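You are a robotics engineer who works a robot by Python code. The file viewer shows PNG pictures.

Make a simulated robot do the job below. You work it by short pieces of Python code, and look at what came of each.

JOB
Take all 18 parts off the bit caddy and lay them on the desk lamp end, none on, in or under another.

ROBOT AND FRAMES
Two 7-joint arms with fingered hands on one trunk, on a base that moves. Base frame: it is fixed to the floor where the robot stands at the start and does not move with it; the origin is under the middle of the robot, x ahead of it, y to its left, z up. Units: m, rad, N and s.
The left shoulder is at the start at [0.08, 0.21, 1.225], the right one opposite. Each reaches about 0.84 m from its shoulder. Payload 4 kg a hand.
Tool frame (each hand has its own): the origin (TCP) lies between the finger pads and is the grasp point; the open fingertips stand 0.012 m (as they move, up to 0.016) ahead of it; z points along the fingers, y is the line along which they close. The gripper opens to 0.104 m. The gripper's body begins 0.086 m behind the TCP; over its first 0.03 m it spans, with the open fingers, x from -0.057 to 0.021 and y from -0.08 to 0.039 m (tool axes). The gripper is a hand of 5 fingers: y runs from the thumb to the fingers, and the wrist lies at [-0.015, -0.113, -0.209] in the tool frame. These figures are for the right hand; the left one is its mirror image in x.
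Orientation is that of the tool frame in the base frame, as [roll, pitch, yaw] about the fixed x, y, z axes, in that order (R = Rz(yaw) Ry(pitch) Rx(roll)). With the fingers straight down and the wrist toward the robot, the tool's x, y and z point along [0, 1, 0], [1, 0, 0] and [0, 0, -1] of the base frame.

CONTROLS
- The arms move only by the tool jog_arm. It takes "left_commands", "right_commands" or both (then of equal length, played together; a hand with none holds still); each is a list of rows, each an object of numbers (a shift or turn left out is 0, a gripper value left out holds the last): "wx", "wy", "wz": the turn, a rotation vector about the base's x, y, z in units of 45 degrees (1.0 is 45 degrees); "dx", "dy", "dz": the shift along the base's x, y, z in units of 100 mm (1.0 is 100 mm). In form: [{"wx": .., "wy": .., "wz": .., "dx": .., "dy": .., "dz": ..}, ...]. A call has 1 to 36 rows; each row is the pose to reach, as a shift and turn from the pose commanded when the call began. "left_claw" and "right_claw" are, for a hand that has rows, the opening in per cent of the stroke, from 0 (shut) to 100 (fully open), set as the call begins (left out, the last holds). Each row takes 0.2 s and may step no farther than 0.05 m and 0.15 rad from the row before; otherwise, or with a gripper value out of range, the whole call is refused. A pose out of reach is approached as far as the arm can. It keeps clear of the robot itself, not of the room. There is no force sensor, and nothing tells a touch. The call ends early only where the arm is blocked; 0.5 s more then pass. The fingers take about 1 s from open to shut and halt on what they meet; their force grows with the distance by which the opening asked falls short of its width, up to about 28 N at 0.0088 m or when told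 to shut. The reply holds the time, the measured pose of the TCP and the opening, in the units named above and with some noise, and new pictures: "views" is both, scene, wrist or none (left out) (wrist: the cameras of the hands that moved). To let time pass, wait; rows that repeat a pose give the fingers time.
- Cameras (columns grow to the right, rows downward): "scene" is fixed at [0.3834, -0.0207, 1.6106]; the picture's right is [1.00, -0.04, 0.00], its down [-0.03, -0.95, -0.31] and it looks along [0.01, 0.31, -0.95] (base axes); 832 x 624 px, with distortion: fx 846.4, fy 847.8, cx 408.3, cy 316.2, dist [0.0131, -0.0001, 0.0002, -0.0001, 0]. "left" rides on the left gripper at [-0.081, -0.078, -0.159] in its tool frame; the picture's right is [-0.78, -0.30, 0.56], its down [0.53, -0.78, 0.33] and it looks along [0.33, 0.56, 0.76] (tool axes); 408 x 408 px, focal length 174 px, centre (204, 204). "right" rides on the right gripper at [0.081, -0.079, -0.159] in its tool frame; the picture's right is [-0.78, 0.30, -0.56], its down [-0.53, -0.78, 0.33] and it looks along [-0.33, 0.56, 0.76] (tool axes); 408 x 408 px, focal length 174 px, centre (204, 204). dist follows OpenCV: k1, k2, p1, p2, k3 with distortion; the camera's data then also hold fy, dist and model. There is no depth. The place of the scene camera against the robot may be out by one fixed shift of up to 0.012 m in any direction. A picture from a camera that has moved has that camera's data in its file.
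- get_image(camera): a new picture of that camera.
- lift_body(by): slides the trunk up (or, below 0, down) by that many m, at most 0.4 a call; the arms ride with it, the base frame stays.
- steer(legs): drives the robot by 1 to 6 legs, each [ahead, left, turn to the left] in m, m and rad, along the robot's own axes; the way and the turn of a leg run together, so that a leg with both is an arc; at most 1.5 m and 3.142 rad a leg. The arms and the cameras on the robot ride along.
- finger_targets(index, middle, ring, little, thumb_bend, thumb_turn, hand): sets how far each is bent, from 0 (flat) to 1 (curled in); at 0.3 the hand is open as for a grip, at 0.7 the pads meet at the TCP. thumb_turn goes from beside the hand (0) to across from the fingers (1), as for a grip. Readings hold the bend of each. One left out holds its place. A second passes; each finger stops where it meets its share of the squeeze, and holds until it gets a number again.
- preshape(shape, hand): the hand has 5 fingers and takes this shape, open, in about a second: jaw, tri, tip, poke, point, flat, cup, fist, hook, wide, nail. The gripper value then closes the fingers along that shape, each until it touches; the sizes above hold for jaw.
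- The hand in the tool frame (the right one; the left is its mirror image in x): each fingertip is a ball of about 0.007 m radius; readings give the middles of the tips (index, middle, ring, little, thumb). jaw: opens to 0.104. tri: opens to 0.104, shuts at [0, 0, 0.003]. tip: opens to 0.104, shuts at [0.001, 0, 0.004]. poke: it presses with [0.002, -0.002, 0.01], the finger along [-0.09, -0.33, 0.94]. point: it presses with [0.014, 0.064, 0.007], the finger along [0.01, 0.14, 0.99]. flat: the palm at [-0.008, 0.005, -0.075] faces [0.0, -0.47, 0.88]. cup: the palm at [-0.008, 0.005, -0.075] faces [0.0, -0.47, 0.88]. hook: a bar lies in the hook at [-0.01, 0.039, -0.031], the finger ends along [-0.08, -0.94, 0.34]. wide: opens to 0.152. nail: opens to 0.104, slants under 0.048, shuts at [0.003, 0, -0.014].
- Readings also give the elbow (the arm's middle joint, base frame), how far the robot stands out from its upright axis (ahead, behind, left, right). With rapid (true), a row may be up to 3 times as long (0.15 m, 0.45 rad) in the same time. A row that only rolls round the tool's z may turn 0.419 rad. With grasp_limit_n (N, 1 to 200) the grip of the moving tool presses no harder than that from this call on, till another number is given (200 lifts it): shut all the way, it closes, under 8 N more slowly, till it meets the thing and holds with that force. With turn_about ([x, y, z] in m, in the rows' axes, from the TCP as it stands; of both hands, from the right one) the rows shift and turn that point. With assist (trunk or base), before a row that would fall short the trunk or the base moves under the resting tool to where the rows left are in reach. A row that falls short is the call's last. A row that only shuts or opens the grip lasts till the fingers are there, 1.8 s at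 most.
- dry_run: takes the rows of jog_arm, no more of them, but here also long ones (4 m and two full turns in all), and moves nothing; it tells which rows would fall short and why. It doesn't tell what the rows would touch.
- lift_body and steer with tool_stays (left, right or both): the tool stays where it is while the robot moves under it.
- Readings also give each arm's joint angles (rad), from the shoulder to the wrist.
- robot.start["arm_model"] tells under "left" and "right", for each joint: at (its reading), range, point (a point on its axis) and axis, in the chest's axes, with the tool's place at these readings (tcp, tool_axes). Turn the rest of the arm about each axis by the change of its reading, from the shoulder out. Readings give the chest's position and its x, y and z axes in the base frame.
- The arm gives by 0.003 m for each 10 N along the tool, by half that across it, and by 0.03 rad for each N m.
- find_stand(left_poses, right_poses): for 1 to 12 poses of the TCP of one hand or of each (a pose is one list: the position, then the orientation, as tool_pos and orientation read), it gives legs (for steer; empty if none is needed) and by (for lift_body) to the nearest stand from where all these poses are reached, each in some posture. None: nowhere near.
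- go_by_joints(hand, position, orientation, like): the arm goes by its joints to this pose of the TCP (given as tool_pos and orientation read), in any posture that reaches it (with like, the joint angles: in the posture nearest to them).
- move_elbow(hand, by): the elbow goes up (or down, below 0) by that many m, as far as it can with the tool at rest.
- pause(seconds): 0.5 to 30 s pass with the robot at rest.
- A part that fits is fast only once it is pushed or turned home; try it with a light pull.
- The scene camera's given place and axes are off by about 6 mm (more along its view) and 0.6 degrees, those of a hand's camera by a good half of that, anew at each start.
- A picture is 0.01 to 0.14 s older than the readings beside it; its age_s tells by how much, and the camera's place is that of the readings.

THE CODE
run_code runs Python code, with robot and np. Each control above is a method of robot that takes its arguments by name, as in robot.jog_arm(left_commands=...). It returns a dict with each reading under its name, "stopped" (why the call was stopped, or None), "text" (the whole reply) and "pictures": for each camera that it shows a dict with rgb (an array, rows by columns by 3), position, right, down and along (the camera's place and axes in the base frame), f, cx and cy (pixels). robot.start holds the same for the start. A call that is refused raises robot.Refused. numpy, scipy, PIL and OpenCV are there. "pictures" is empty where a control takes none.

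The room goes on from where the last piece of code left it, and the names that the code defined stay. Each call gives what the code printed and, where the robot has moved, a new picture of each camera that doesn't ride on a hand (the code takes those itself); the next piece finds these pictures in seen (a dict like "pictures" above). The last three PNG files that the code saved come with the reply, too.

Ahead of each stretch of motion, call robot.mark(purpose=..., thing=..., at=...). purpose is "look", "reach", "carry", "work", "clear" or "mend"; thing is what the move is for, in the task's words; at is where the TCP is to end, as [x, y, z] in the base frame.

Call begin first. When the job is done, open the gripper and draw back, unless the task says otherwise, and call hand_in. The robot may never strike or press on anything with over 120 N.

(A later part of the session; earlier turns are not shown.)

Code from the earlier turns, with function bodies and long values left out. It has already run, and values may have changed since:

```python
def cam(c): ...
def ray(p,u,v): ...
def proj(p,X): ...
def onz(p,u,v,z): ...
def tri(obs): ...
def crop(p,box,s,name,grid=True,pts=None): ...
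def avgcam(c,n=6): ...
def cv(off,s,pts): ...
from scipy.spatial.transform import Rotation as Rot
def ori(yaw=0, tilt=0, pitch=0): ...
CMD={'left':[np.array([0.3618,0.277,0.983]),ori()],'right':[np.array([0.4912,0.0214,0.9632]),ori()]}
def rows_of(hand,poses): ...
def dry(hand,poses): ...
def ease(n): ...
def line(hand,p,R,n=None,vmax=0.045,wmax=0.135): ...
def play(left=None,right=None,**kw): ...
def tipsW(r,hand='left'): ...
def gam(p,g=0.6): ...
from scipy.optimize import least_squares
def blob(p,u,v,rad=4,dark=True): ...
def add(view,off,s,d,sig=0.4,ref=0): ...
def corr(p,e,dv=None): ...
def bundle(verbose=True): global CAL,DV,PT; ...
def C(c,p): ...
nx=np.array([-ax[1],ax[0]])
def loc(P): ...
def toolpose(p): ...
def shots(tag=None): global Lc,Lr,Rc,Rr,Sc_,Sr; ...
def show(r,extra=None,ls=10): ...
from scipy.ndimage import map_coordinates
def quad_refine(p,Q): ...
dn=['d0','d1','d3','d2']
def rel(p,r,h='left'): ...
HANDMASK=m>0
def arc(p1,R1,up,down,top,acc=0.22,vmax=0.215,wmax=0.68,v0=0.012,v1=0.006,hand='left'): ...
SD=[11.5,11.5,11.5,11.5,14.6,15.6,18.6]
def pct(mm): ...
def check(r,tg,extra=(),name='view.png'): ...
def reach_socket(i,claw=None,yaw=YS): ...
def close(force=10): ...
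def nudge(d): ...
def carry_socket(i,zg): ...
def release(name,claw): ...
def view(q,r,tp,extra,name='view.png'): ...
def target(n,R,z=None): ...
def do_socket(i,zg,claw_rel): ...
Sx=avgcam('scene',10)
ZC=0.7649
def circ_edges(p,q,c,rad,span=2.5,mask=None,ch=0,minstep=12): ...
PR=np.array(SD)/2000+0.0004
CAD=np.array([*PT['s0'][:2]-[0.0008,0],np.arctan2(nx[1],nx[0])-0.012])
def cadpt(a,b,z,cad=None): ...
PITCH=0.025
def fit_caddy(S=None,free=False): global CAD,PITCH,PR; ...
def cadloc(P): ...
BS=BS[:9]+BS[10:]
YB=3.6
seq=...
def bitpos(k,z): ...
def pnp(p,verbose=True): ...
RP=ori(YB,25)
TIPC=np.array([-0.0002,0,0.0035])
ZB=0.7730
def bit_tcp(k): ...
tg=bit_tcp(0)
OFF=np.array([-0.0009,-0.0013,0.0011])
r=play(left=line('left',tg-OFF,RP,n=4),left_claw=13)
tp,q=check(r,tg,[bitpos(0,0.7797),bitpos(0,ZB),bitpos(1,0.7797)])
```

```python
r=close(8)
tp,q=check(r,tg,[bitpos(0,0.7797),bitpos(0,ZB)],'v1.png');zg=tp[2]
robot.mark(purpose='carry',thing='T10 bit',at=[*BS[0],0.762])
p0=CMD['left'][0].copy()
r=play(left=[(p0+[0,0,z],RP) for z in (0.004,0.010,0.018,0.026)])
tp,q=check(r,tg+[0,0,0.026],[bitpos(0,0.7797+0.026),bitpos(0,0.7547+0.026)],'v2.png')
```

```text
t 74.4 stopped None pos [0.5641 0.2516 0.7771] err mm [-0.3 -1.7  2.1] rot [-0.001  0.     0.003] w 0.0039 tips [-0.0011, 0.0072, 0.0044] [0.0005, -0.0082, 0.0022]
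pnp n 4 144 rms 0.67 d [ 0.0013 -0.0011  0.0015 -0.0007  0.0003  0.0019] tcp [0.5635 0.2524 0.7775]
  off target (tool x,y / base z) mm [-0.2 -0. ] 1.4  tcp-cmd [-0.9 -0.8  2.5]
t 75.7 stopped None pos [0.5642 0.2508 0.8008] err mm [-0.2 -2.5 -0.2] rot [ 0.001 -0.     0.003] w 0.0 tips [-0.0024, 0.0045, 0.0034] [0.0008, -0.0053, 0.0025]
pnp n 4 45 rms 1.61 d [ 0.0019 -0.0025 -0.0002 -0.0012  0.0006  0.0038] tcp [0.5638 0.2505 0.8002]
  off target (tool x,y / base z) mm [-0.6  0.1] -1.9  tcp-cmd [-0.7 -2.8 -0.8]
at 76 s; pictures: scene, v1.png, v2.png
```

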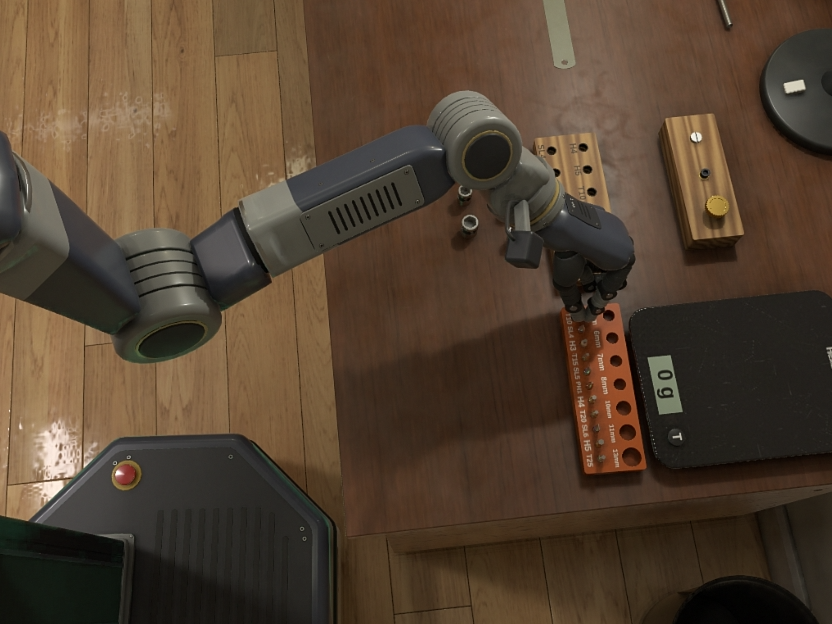

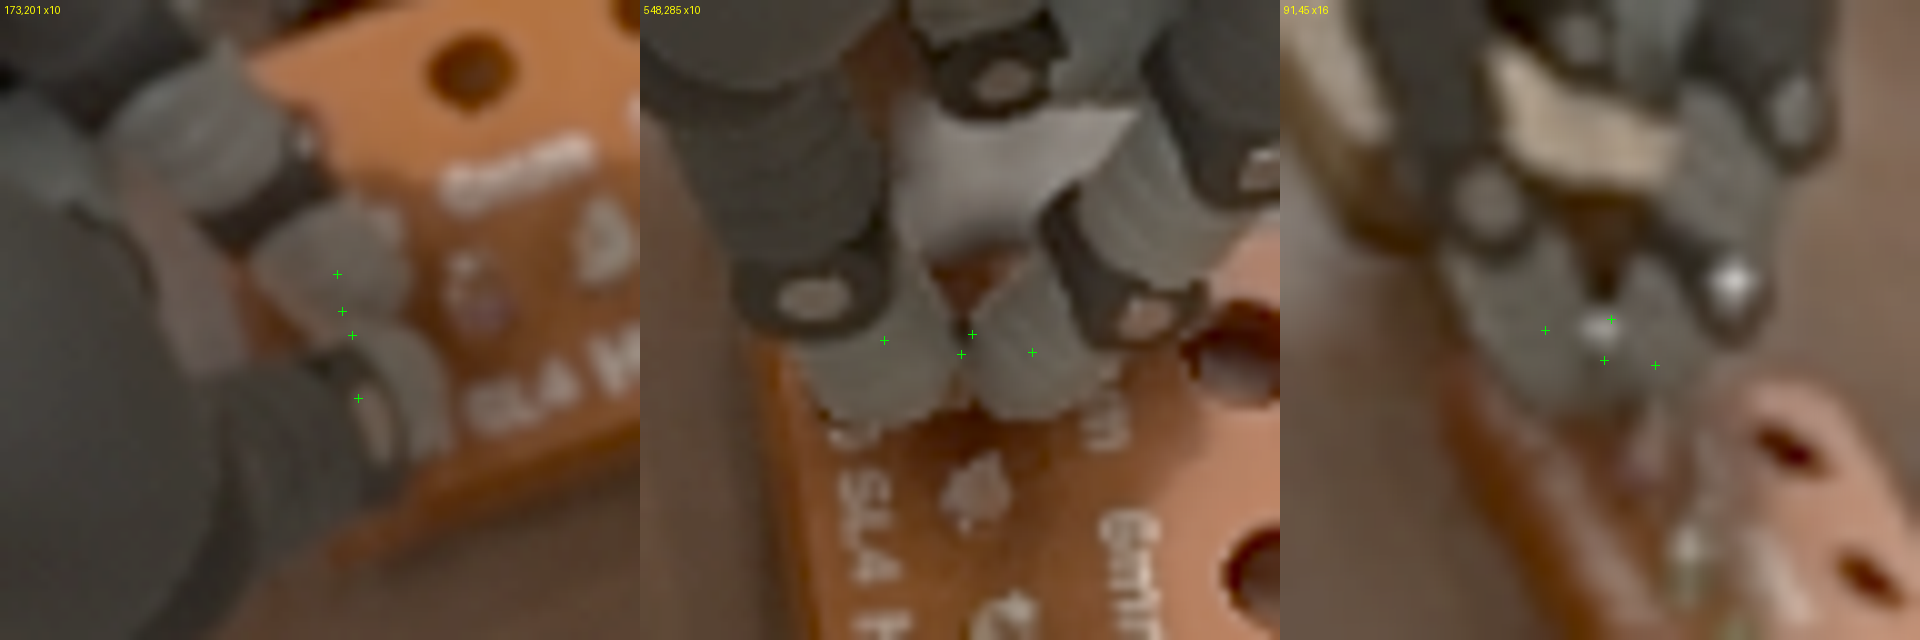

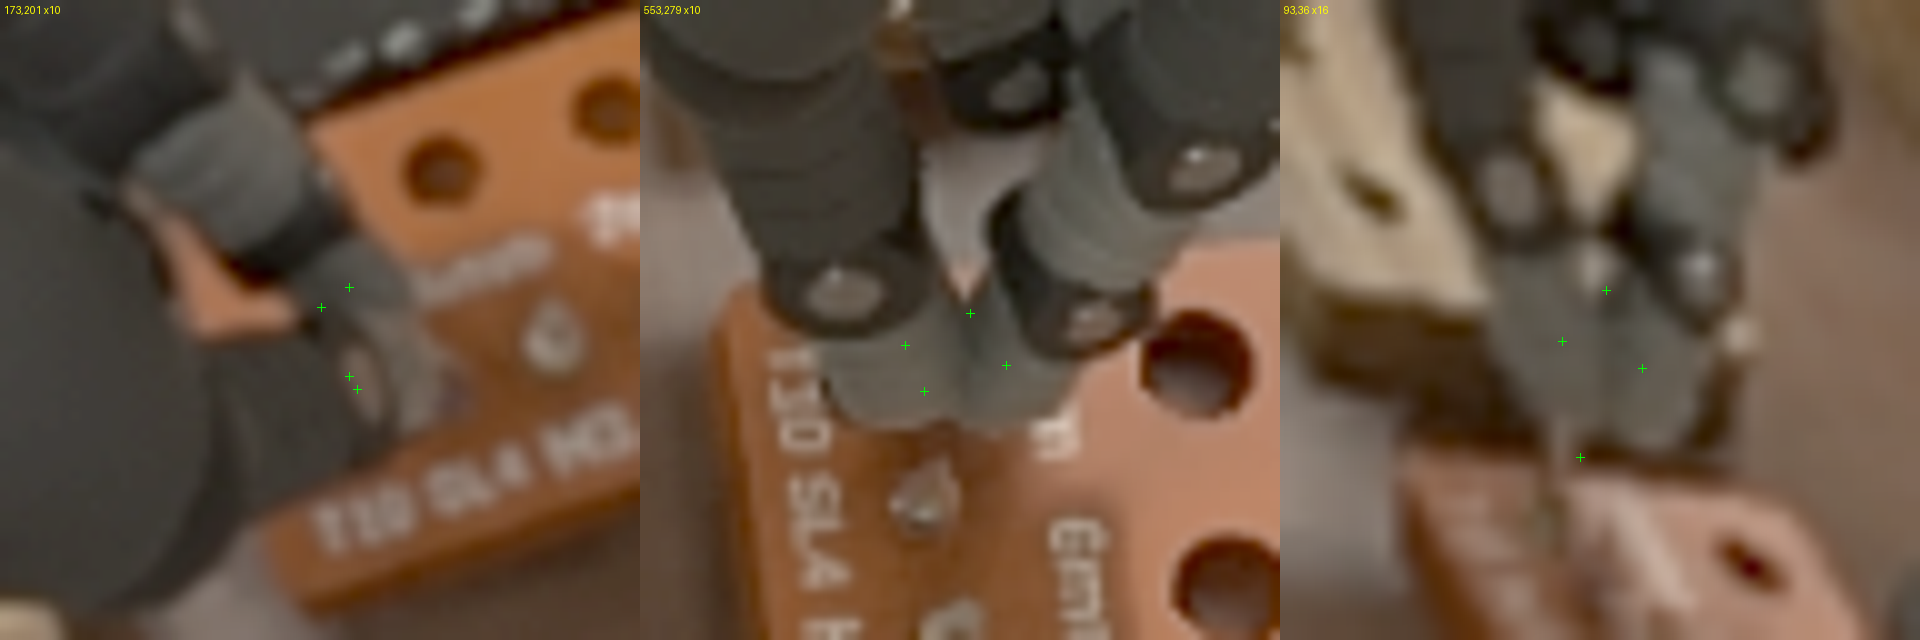

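```python
Sy=avgcam('scene',10);Ry=avgcam('right',12);Ly=avgcam('left',10)
print(r['text'])
crop(gam(Sy),(540,280,680,500),6,'s.png',pts=proj(C('scene',Sy),[cadpt(0,i*PITCH,ZC) for i in range(7)]))
crop(gam(Ry),(85,40,175,140),12,'r.png',pts=proj(C('right',Ry),[cadpt(0,i*PITCH,ZC) for i in range(7)]))
crop(gam(Ly),(170,140,360,280),8,'l.png',pts=proj(C('left',Ly),[cadpt(0,i*PITCH,ZC) for i in range(7)]+[PT[n] for n in dn]))
```

```text
clock: 75.7
left_tool_pos: [0.5642, 0.2508, 0.8008]
left_orientation: [3.141, 0.435, 1.636]
left_width: 0.0
left_shape: tip
left_bend: [0.7, 0.93, 0.95, 0.96, 0.7, 1.0]
left_fingertips: [[-0.0024, 0.0045, 0.0034], [0.0088, -0.0037, -0.0467], [0.0254, -0.0066, -0.0554], [0.0358, -0.008, -0.0616], [0.0008, -0.0053, 0.0025]]
left_joint angles: [0.251, 0.368, 0.148, 1.295, 0.541, -1.166, -0.283]
left_elbow: [0.1682, 0.2311, 0.9383]
right_tool_pos: [0.4485, -0.1898, 0.949]
right_orientation: [-3.141, -0.002, 2.181]
right_width: 0.1038
right_shape: jaw
right_bend: [0.3, 0.3, 0.3, 0.3, 0.3, 0.97]
right_fingertips: [[0.0053, 0.0578, 0.0034], [-0.011, 0.0592, 0.0042], [-0.0284, 0.0588, 0.0], [-0.0427, 0.0576, -0.0193], [0.0001, -0.0593, 0.0021]]
right_joint angles: [0.159, 0.351, 0.049, 1.984, 0.456, -1.831, -0.586]
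right_elbow: [0.1652, -0.2209, 0.9353]
left joints allow a turn about the tool's z of: [1.396, -2.443]
trunk travel left (down, up): [-0.6, 0.24]
robot x, y, heading: [0.0032, -0.0008, -0.001]
stands out: [0.604, 0.27, 0.402, 0.315]
chest position: [0.0026, 0.0005, 1.2248]
chest axes: [[1.0, 0.0, -0.0023], [0.0, 1.0, -0.0002], [0.0023, 0.0002, 1.0]]
at 76 s; pictures: s.png, r.png, l.png
```

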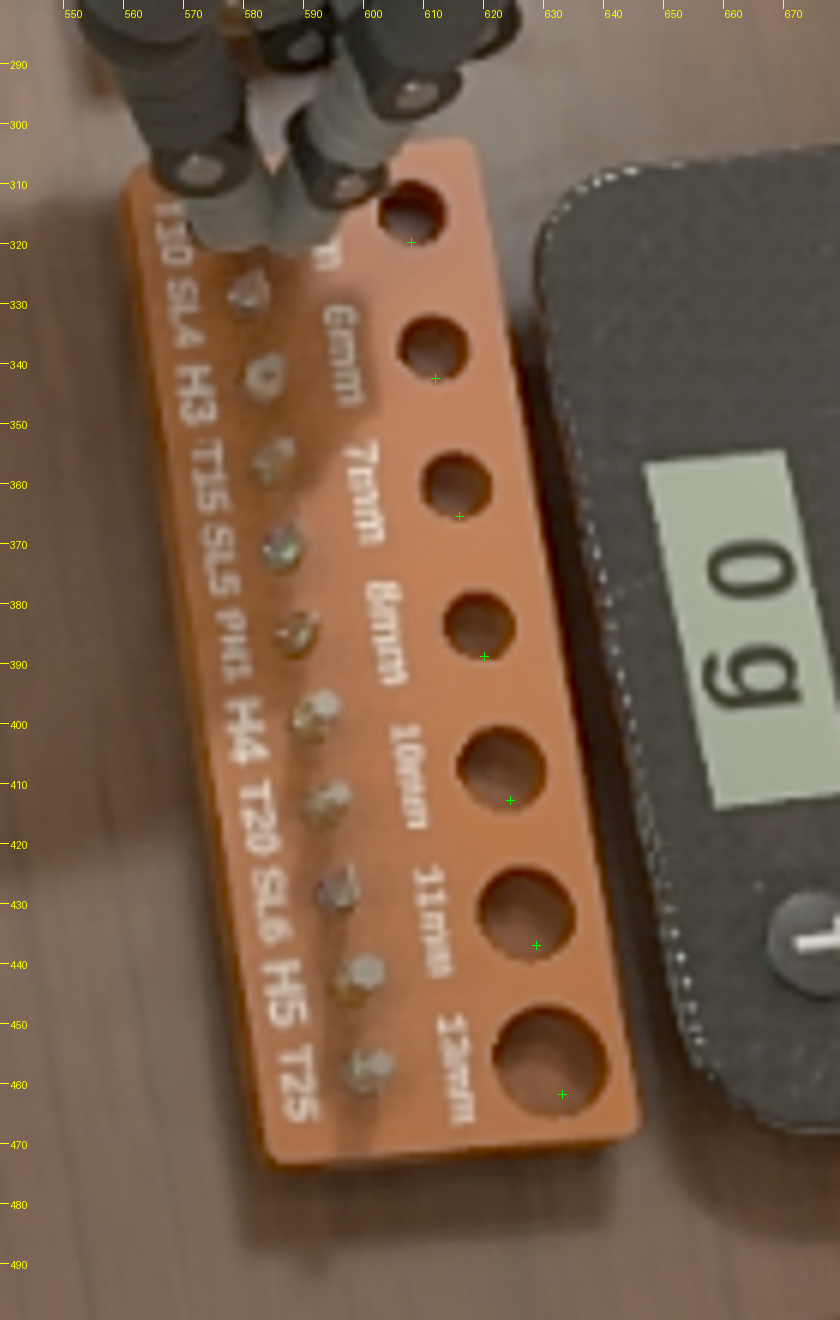

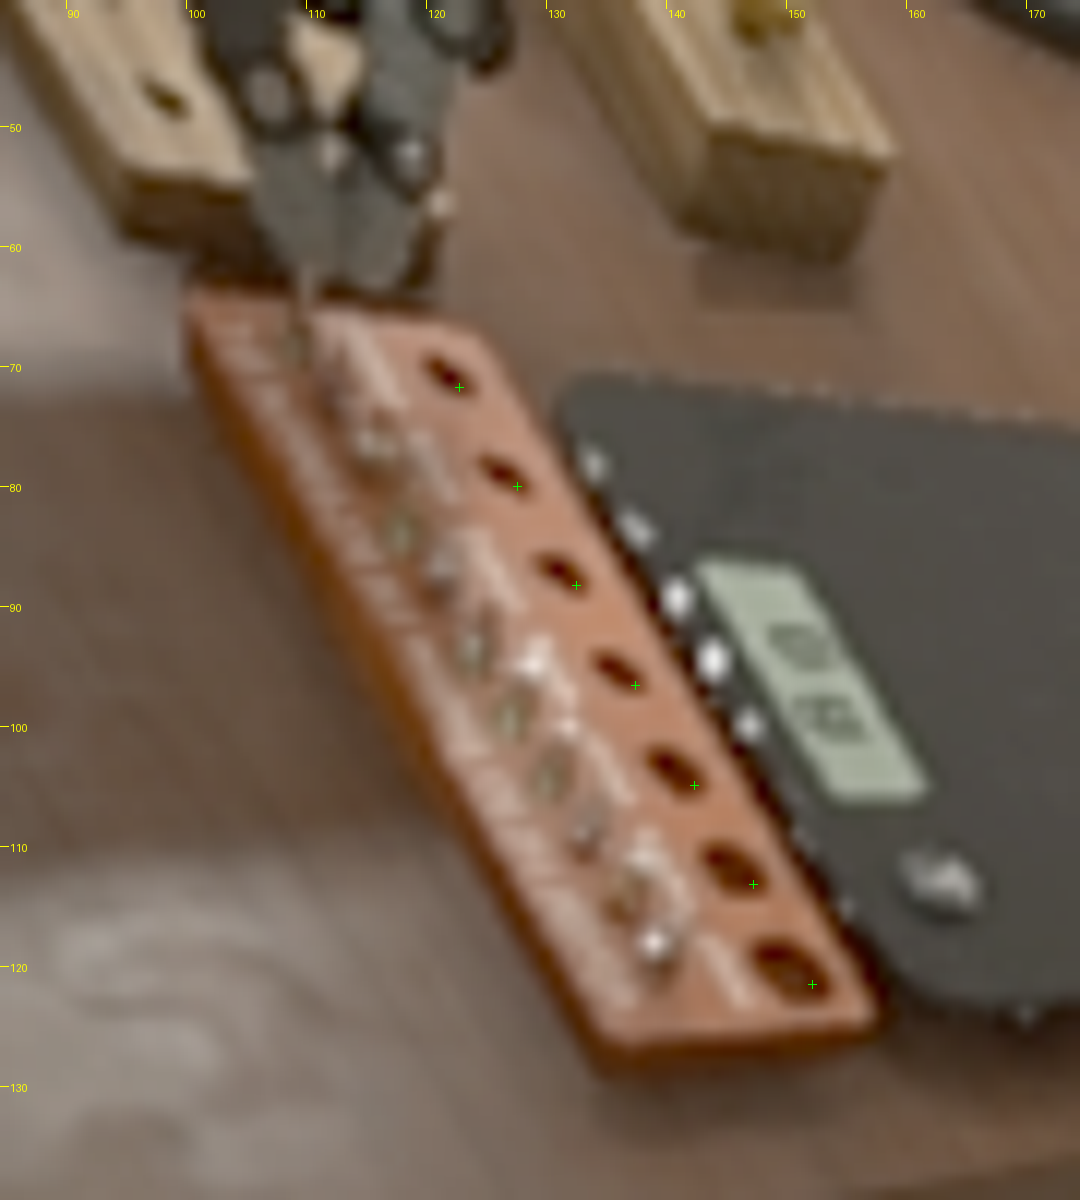

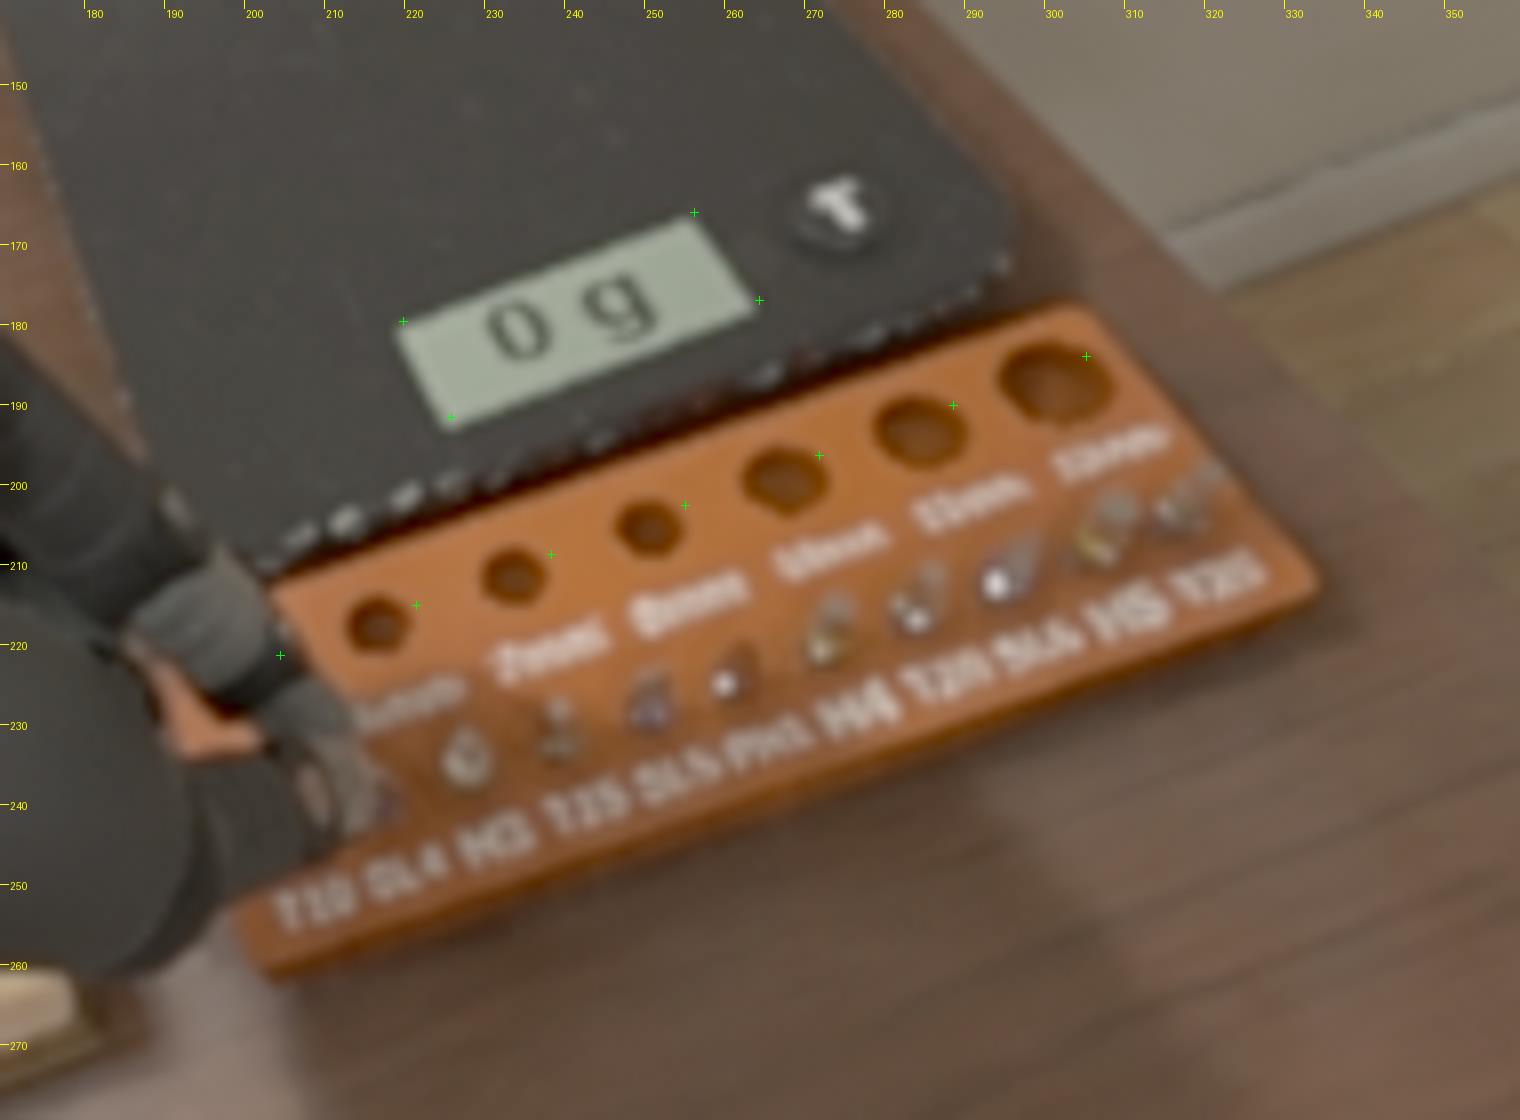

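```python
CAD=CAD+[-0.0005,0.0055,-0.008]
fit_caddy(Sy)
Ry=avgcam('right',30);qR=C('right',Ry)
pk=[cadpt(0,i*PITCH,ZC) for i in range(7)]
crop(gam(qR),(96,48,136,88),28,'r.png',pts=proj(qR,pk+[bitpos(0,z) for z in (ZC,0.7797,0.7897)]+[bitpos(k,z) for k in (1,2,3) for z in (ZC,0.7797)]))
tp,q=pnp(Ly)
crop(gam(q),(185,210,245,265),18,'l.png',pts=proj(q,pk+[bitpos(0,z) for z in (ZC,0.7797,0.7897)]+[bitpos(k,z) for k in (1,2,3) for z in (ZC,0.7797)]))
qS=C('scene',Sy)
crop(gam(qS),(560,295,610,350),18,'s.png',pts=proj(qS,pk+[bitpos(0,z) for z in (ZC,0.7797,0.7897)]+[bitpos(k,z) for k in (1,2,3) for z in (ZC,0.7797)]))
print(bitpos(0,0.7797))
```

```text
caddy [0.596  0.2575 0.049 ] n 165 med 0.36
pnp n 4 136 rms 0.66 d [ 0.0018 -0.0018  0.0002 -0.0007  0.0002  0.0007] tcp [0.5637 0.251  0.8007]
[0.5644 0.2563 0.7797]
at 76 s; pictures: r.png, l.png, s.png
```

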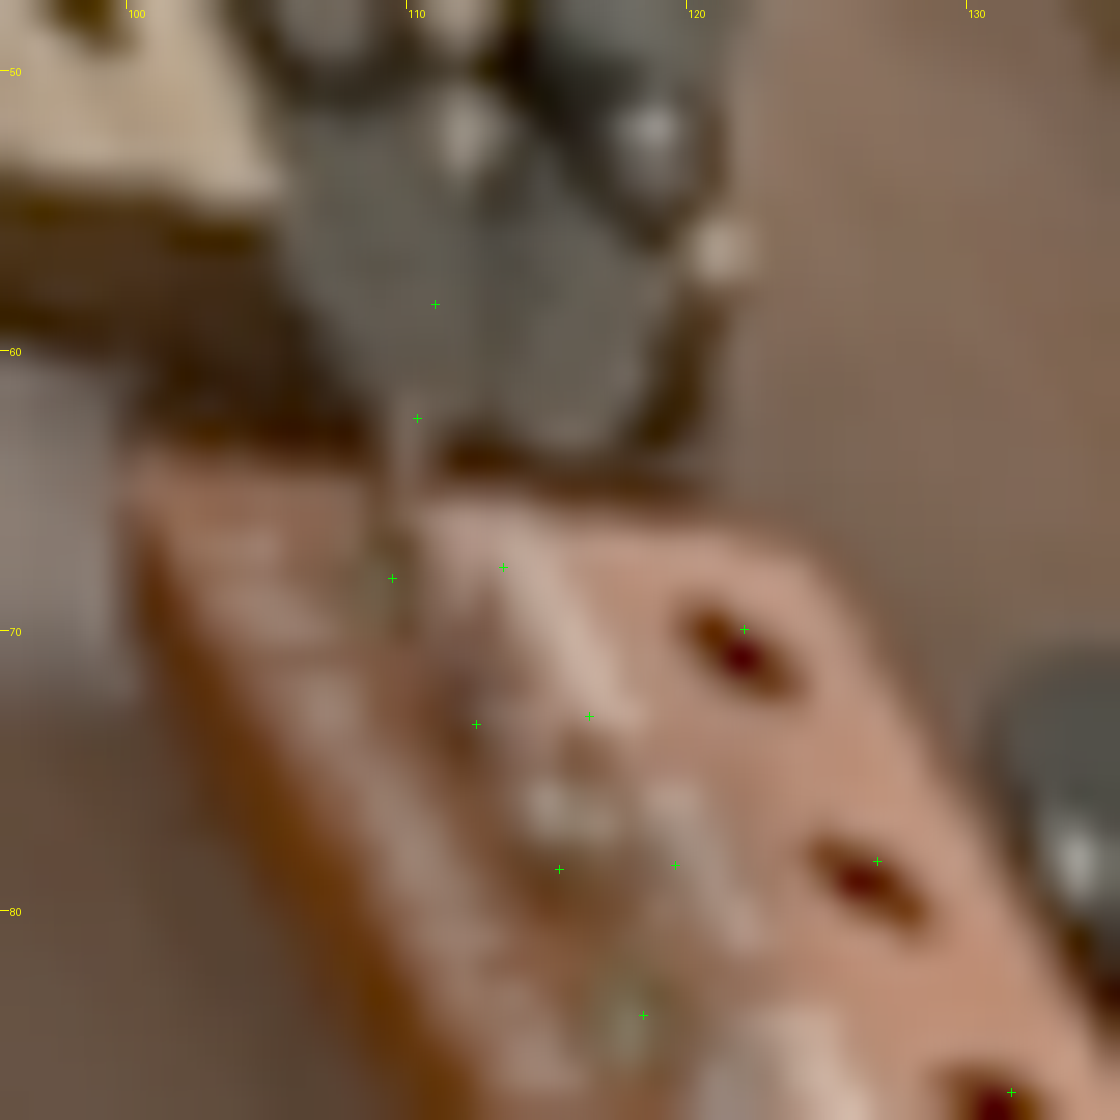

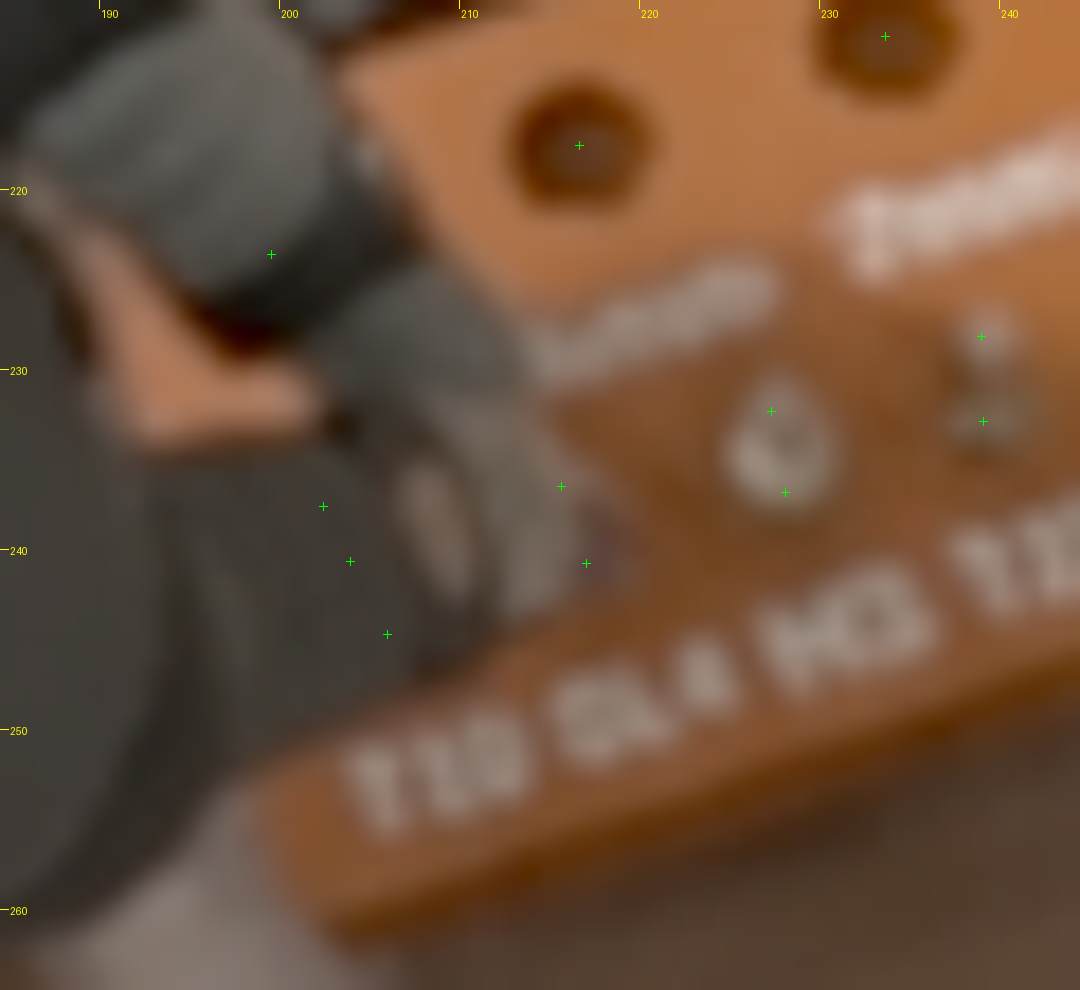

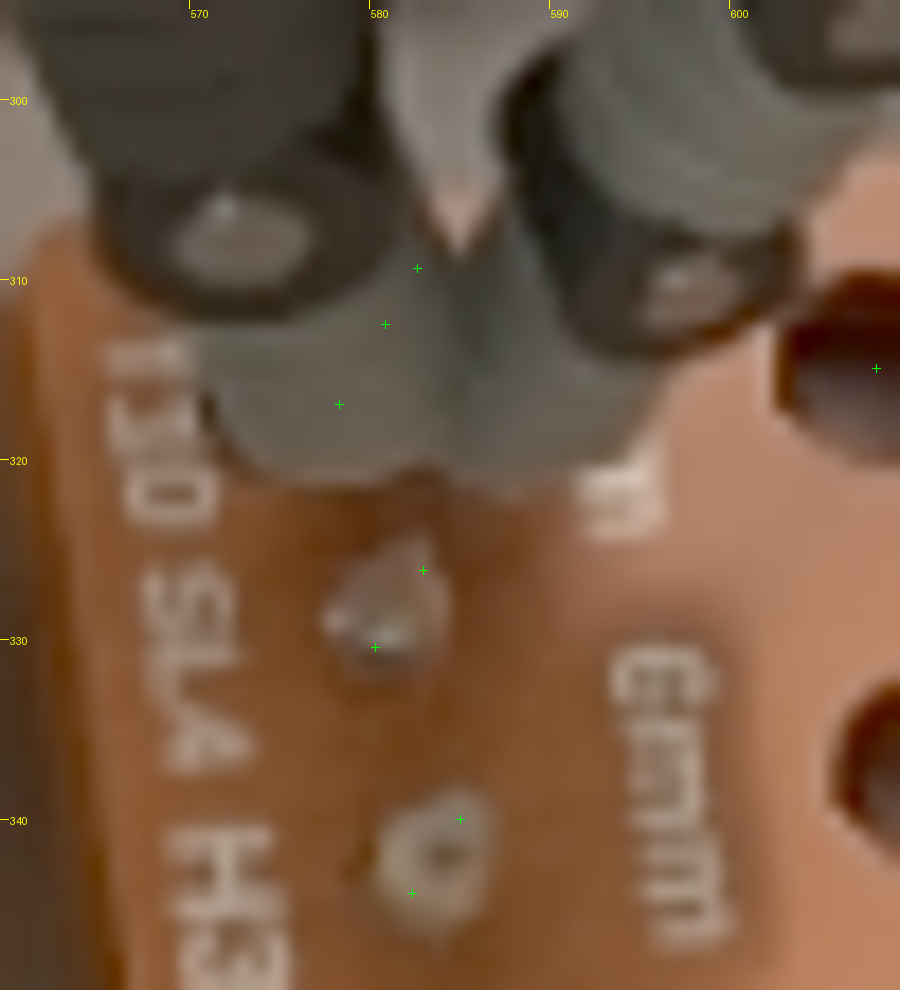

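```python
ZB=ZC+0.0052
RP=ori(np.degrees(CAD[2]),25)
OFF=np.array([-0.0009,-0.0010,0.0012])
tg=bit_tcp(0)
robot.mark(purpose='mend',thing='T10 bit on the bit caddy',at=tg.round(4).tolist())
p0=CMD['left'][0].copy();p1=tg-OFF
path=[(np.array([*(p0[:2]+(p1[:2]-p0[:2])*f),z]),RP) for f,z in [(0.5,p0[2]-0.001),(1,p0[2]-0.005),(1,p1[2]+0.015),(1,p1[2]+0.007),(1,p1[2]+0.002),(1,p1[2])]]
r=play(left=path,left_claw=13)
fit_caddy();tg=bit_tcp(0)
tp,q=check(r,tg,[bitpos(0,0.7797),bitpos(0,ZC+0.006),bitpos(1,0.7797)])
```

```text
t 77.4 stopped None pos [0.5651 0.2576 0.7752] err mm [-0.1 -1.3  3.2] rot [-0.    -0.005  0.001] w 0.0133 tips [-0.0008, 0.0127, 0.0034] [-0.0002, -0.0159, 0.0025]
caddy [0.596  0.2575 0.0491] n 160 med 0.35
pnp n 4 144 rms 0.67 d [ 0.0016 -0.0008  0.0012 -0.0005  0.0003  0.002 ] tcp [0.5647 0.2582 0.7758]
  off target (tool x,y / base z) mm [-0.9  0.4] 2.7  tcp-cmd [-0.5 -0.7  3.9]
at 77 s; pictures: scene, view.png
```

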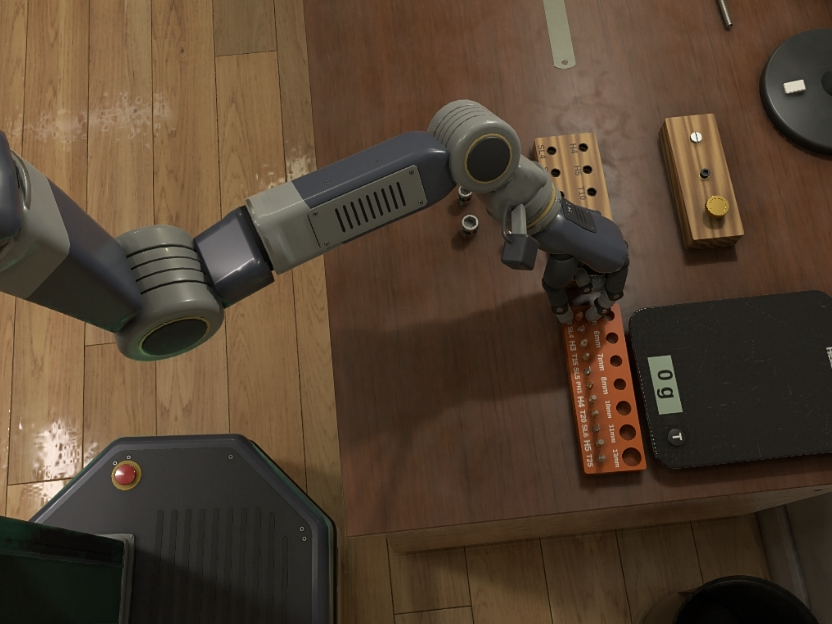

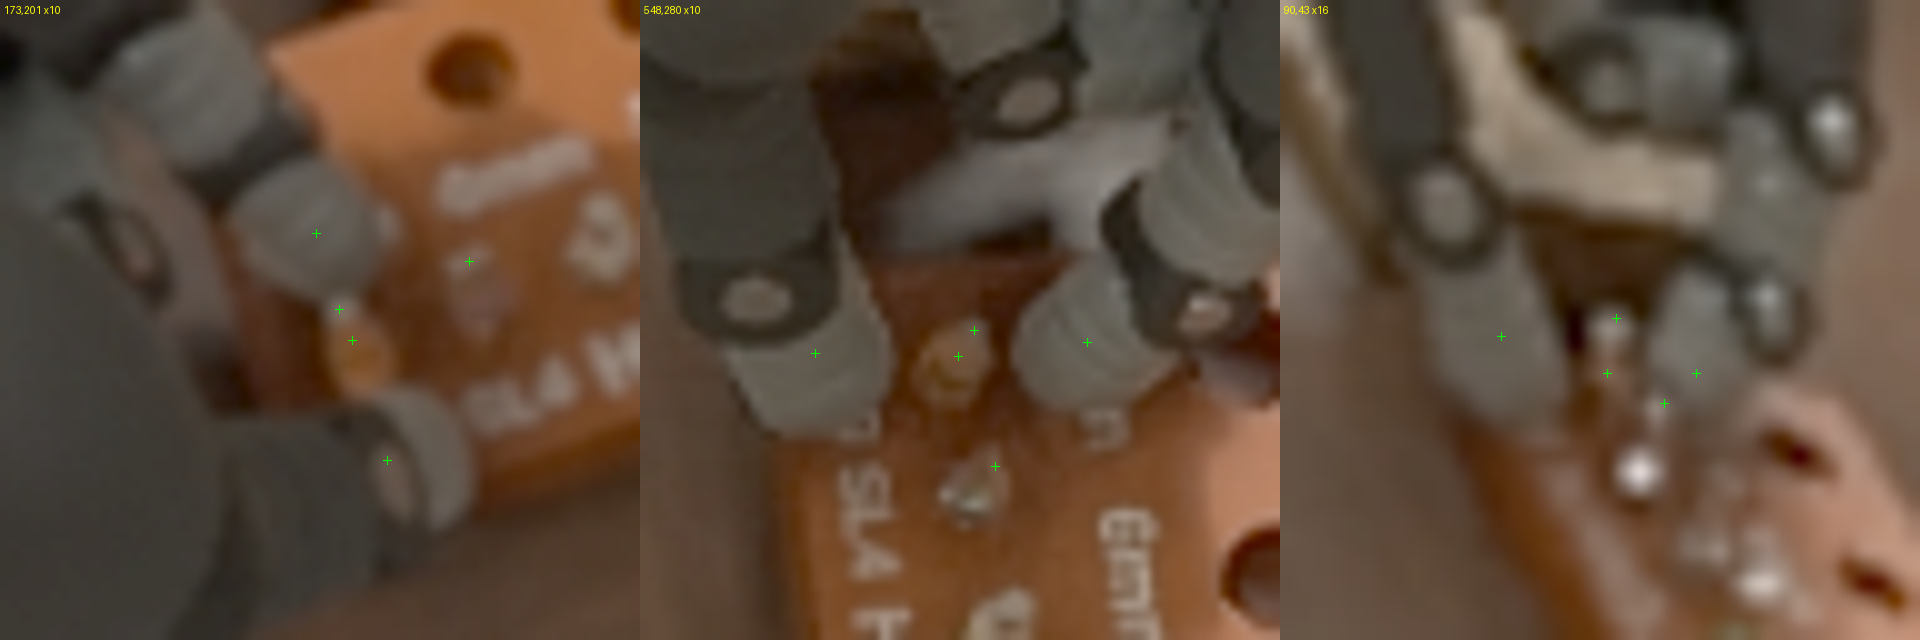

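```python
r=close(8)
fit_caddy();tg=bit_tcp(0)
tp,q=check(r,tg,[bitpos(0,0.7797),bitpos(0,ZC+0.006),bitpos(1,0.7797)],'v1.png')
CAD0=CAD.copy()
p0=CMD['left'][0].copy()
robot.mark(purpose='work',thing='T10 bit',at=(p0+[0,0,0.010]).round(4).tolist())
r=play(left=[(p0+[0,0,z],RP) for z in (0.003,0.0065,0.010)])
fit_caddy();print(CAD-CAD0)
tp,q=check(r,tg,[bitpos(0,0.7797),bitpos(0,ZC+0.006),bitpos(1,0.7797),cadpt(0,0,ZC),cadpt(0,PITCH,ZC)],'v2.png')
```

```text
t 78.1 stopped None pos [0.5652 0.2573 0.7764] err mm [ 0.  -1.6  4.4] rot [ 0.002 -0.007  0.   ] w 0.0043 tips [-0.0004, 0.0081, 0.0046] [-0.0009, -0.0172, 0.0025]
caddy [0.5959 0.2575 0.0496] n 159 med 0.37
pnp n 4 144 rms 0.65 d [ 0.0001 -0.0015  0.0001 -0.0009  0.0019  0.0012] tcp [0.5659 0.2584 0.7769]
  off target (tool x,y / base z) mm [-1.2  1.7] 3.7  tcp-cmd [ 0.7 -0.5  4.9]
t 79.2 stopped None pos [0.5647 0.2565 0.7828] err mm [-0.5 -2.4  0.8] rot [0.001 0.002 0.001] w 0.0014 tips [-0.0016, 0.0, 0.0023] [-0.0002, -0.0068, 0.0024]
caddy [0.5961 0.2615 0.0444] n 168 med 0.33
[ 0.0002  0.0041 -0.0052]
pnp n 4 141 rms 0.67 d [ 0.0006 -0.0004  0.0007 -0.0006  0.0008  0.0021] tcp [0.5649 0.2566 0.7827]
  off target (tool x,y / base z) mm [-5.2  0.6] 9.5  tcp-cmd [-0.3 -2.3  0.7]
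at 80 s; pictures: scene, v1.png, v2.png
```

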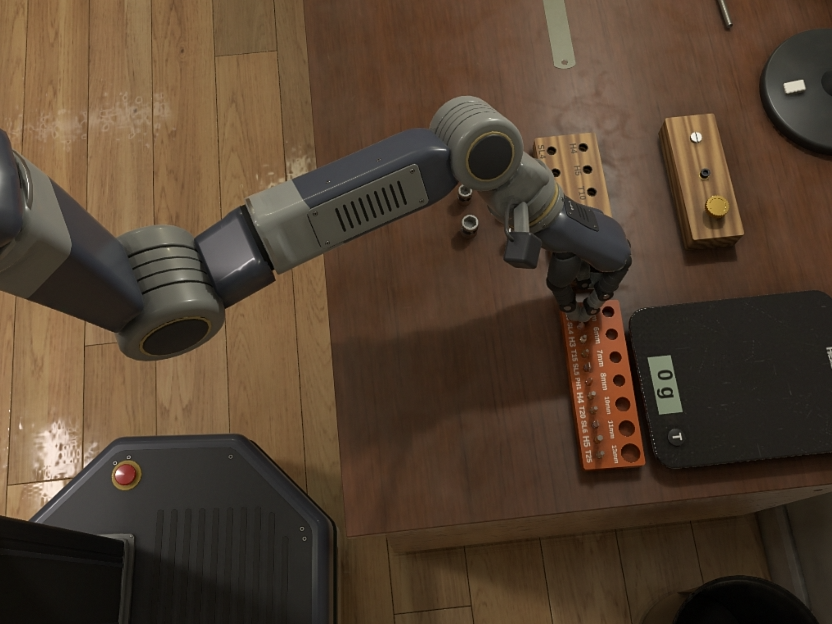

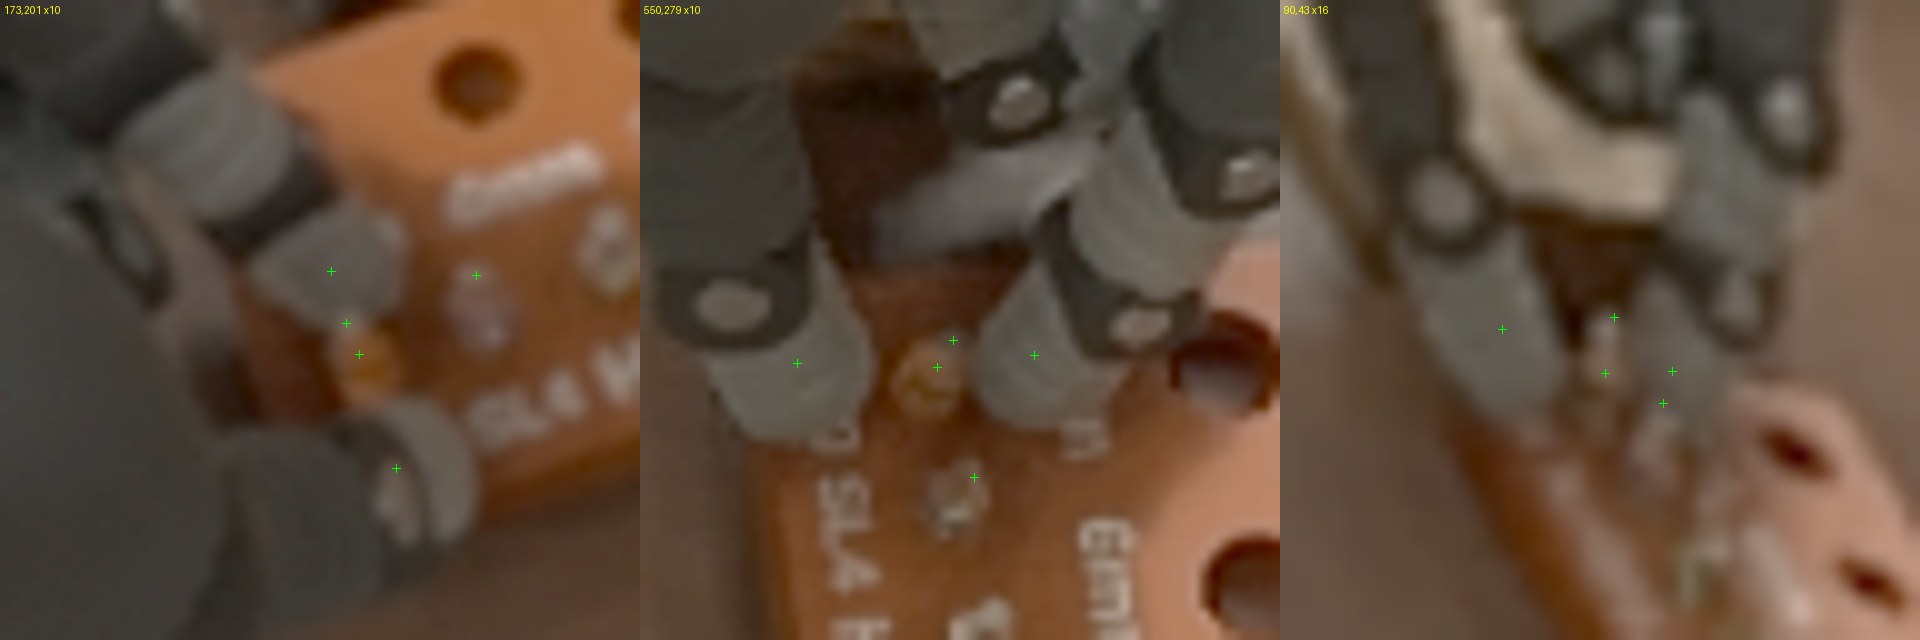

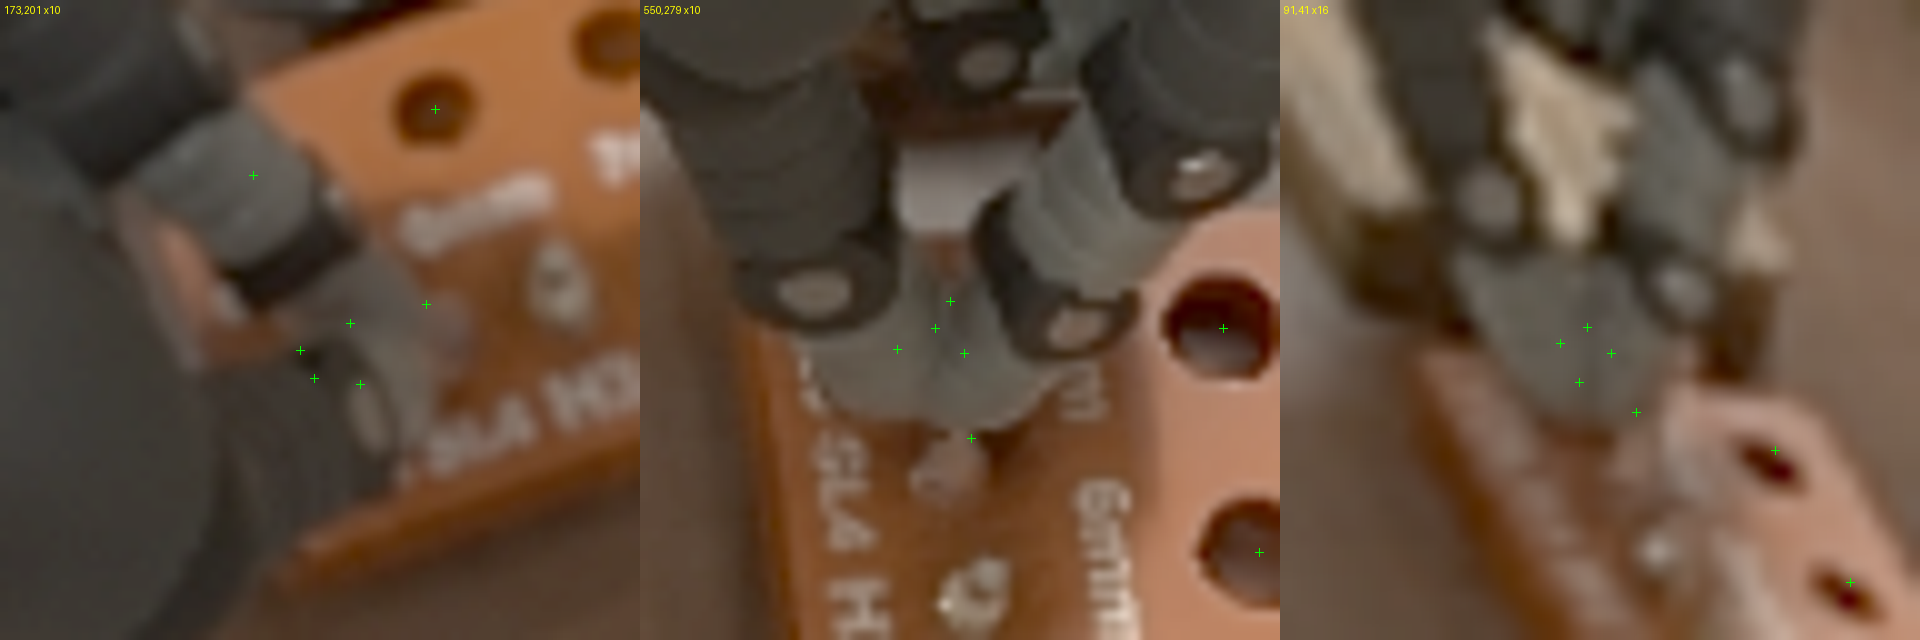

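```python
TIPC=np.array([-0.0004,0,0.0035]);ZB=0.7757
RP=ori(np.degrees(CAD[2]),25)
OFF=np.array([-0.0007,-0.0015,0.0011])
tg=bit_tcp(0);print(tg)
robot.mark(purpose='mend',thing='T10 bit on the bit caddy',at=tg.round(4).tolist())
p0=CMD['left'][0].copy();p1=tg-OFF
path=[(p0,RP),(p0+[0,0,0.001],RP),(np.array([p1[0],(p0[1]+p1[1])/2,p0[2]+0.001]),RP),(np.array([p1[0],p1[1],p0[2]-0.001]),RP),(p1,RP)]
r=play(left=path,left_claw=12)
def check_bit(r,k,name='view.png',lift=0):
    fit_caddy();tp,q=pnp(avgcam('left',4));R=CMD['left'][1]
    T=R.apply(np.array(r['left_fingertips'])[[0,4]])+tp;b=bitpos(k,ZC)
    m=tp+R.apply(TIPC);t=CAD[2];A=np.array([[np.cos(t),np.sin(t),0],[-np.sin(t),np.cos(t),0],[0,0,1]])
    print('  pinch rel. bit (across, along, height) mm',np.round(A@(m-b)*1000,1),'index',np.round(A@(T[0]-b)*1000,1),'thumb',np.round(A@(T[1]-b)*1000,1),'tcp-cmd',np.round((tp-CMD['left'][0])*1000,1))
    view(q,r,tp,[bitpos(k,0.7797+lift),bitpos(k,ZC)],name)
    return A@(m-b),tp,q
e,tp,q=check_bit(r,0)
```

```text
[0.5643 0.2623 0.7787]
t 81.4 stopped None pos [0.5634 0.2617 0.778 ] err mm [-1.6 -2.1  0.4] rot [-0.002  0.001  0.006] w 0.0125 tips [-0.0013, 0.0132, 0.0043] [-0.0003, -0.0144, 0.0039]
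caddy [0.5961 0.2615 0.0443] n 158 med 0.32
pnp n 4 144 rms 0.66 d [ 0.0011 -0.001   0.0022 -0.0003  0.0004  0.001 ] tcp [0.5643 0.2622 0.7792]
  pinch rel. bit (across, along, height) mm [-0.1 -0.1 11.3] index [13.1 -1.3 11. ] thumb [-14.5  -0.2  10.9] tcp-cmd [-0.8 -1.6  1.6]
at 81 s; pictures: scene, view.png
```

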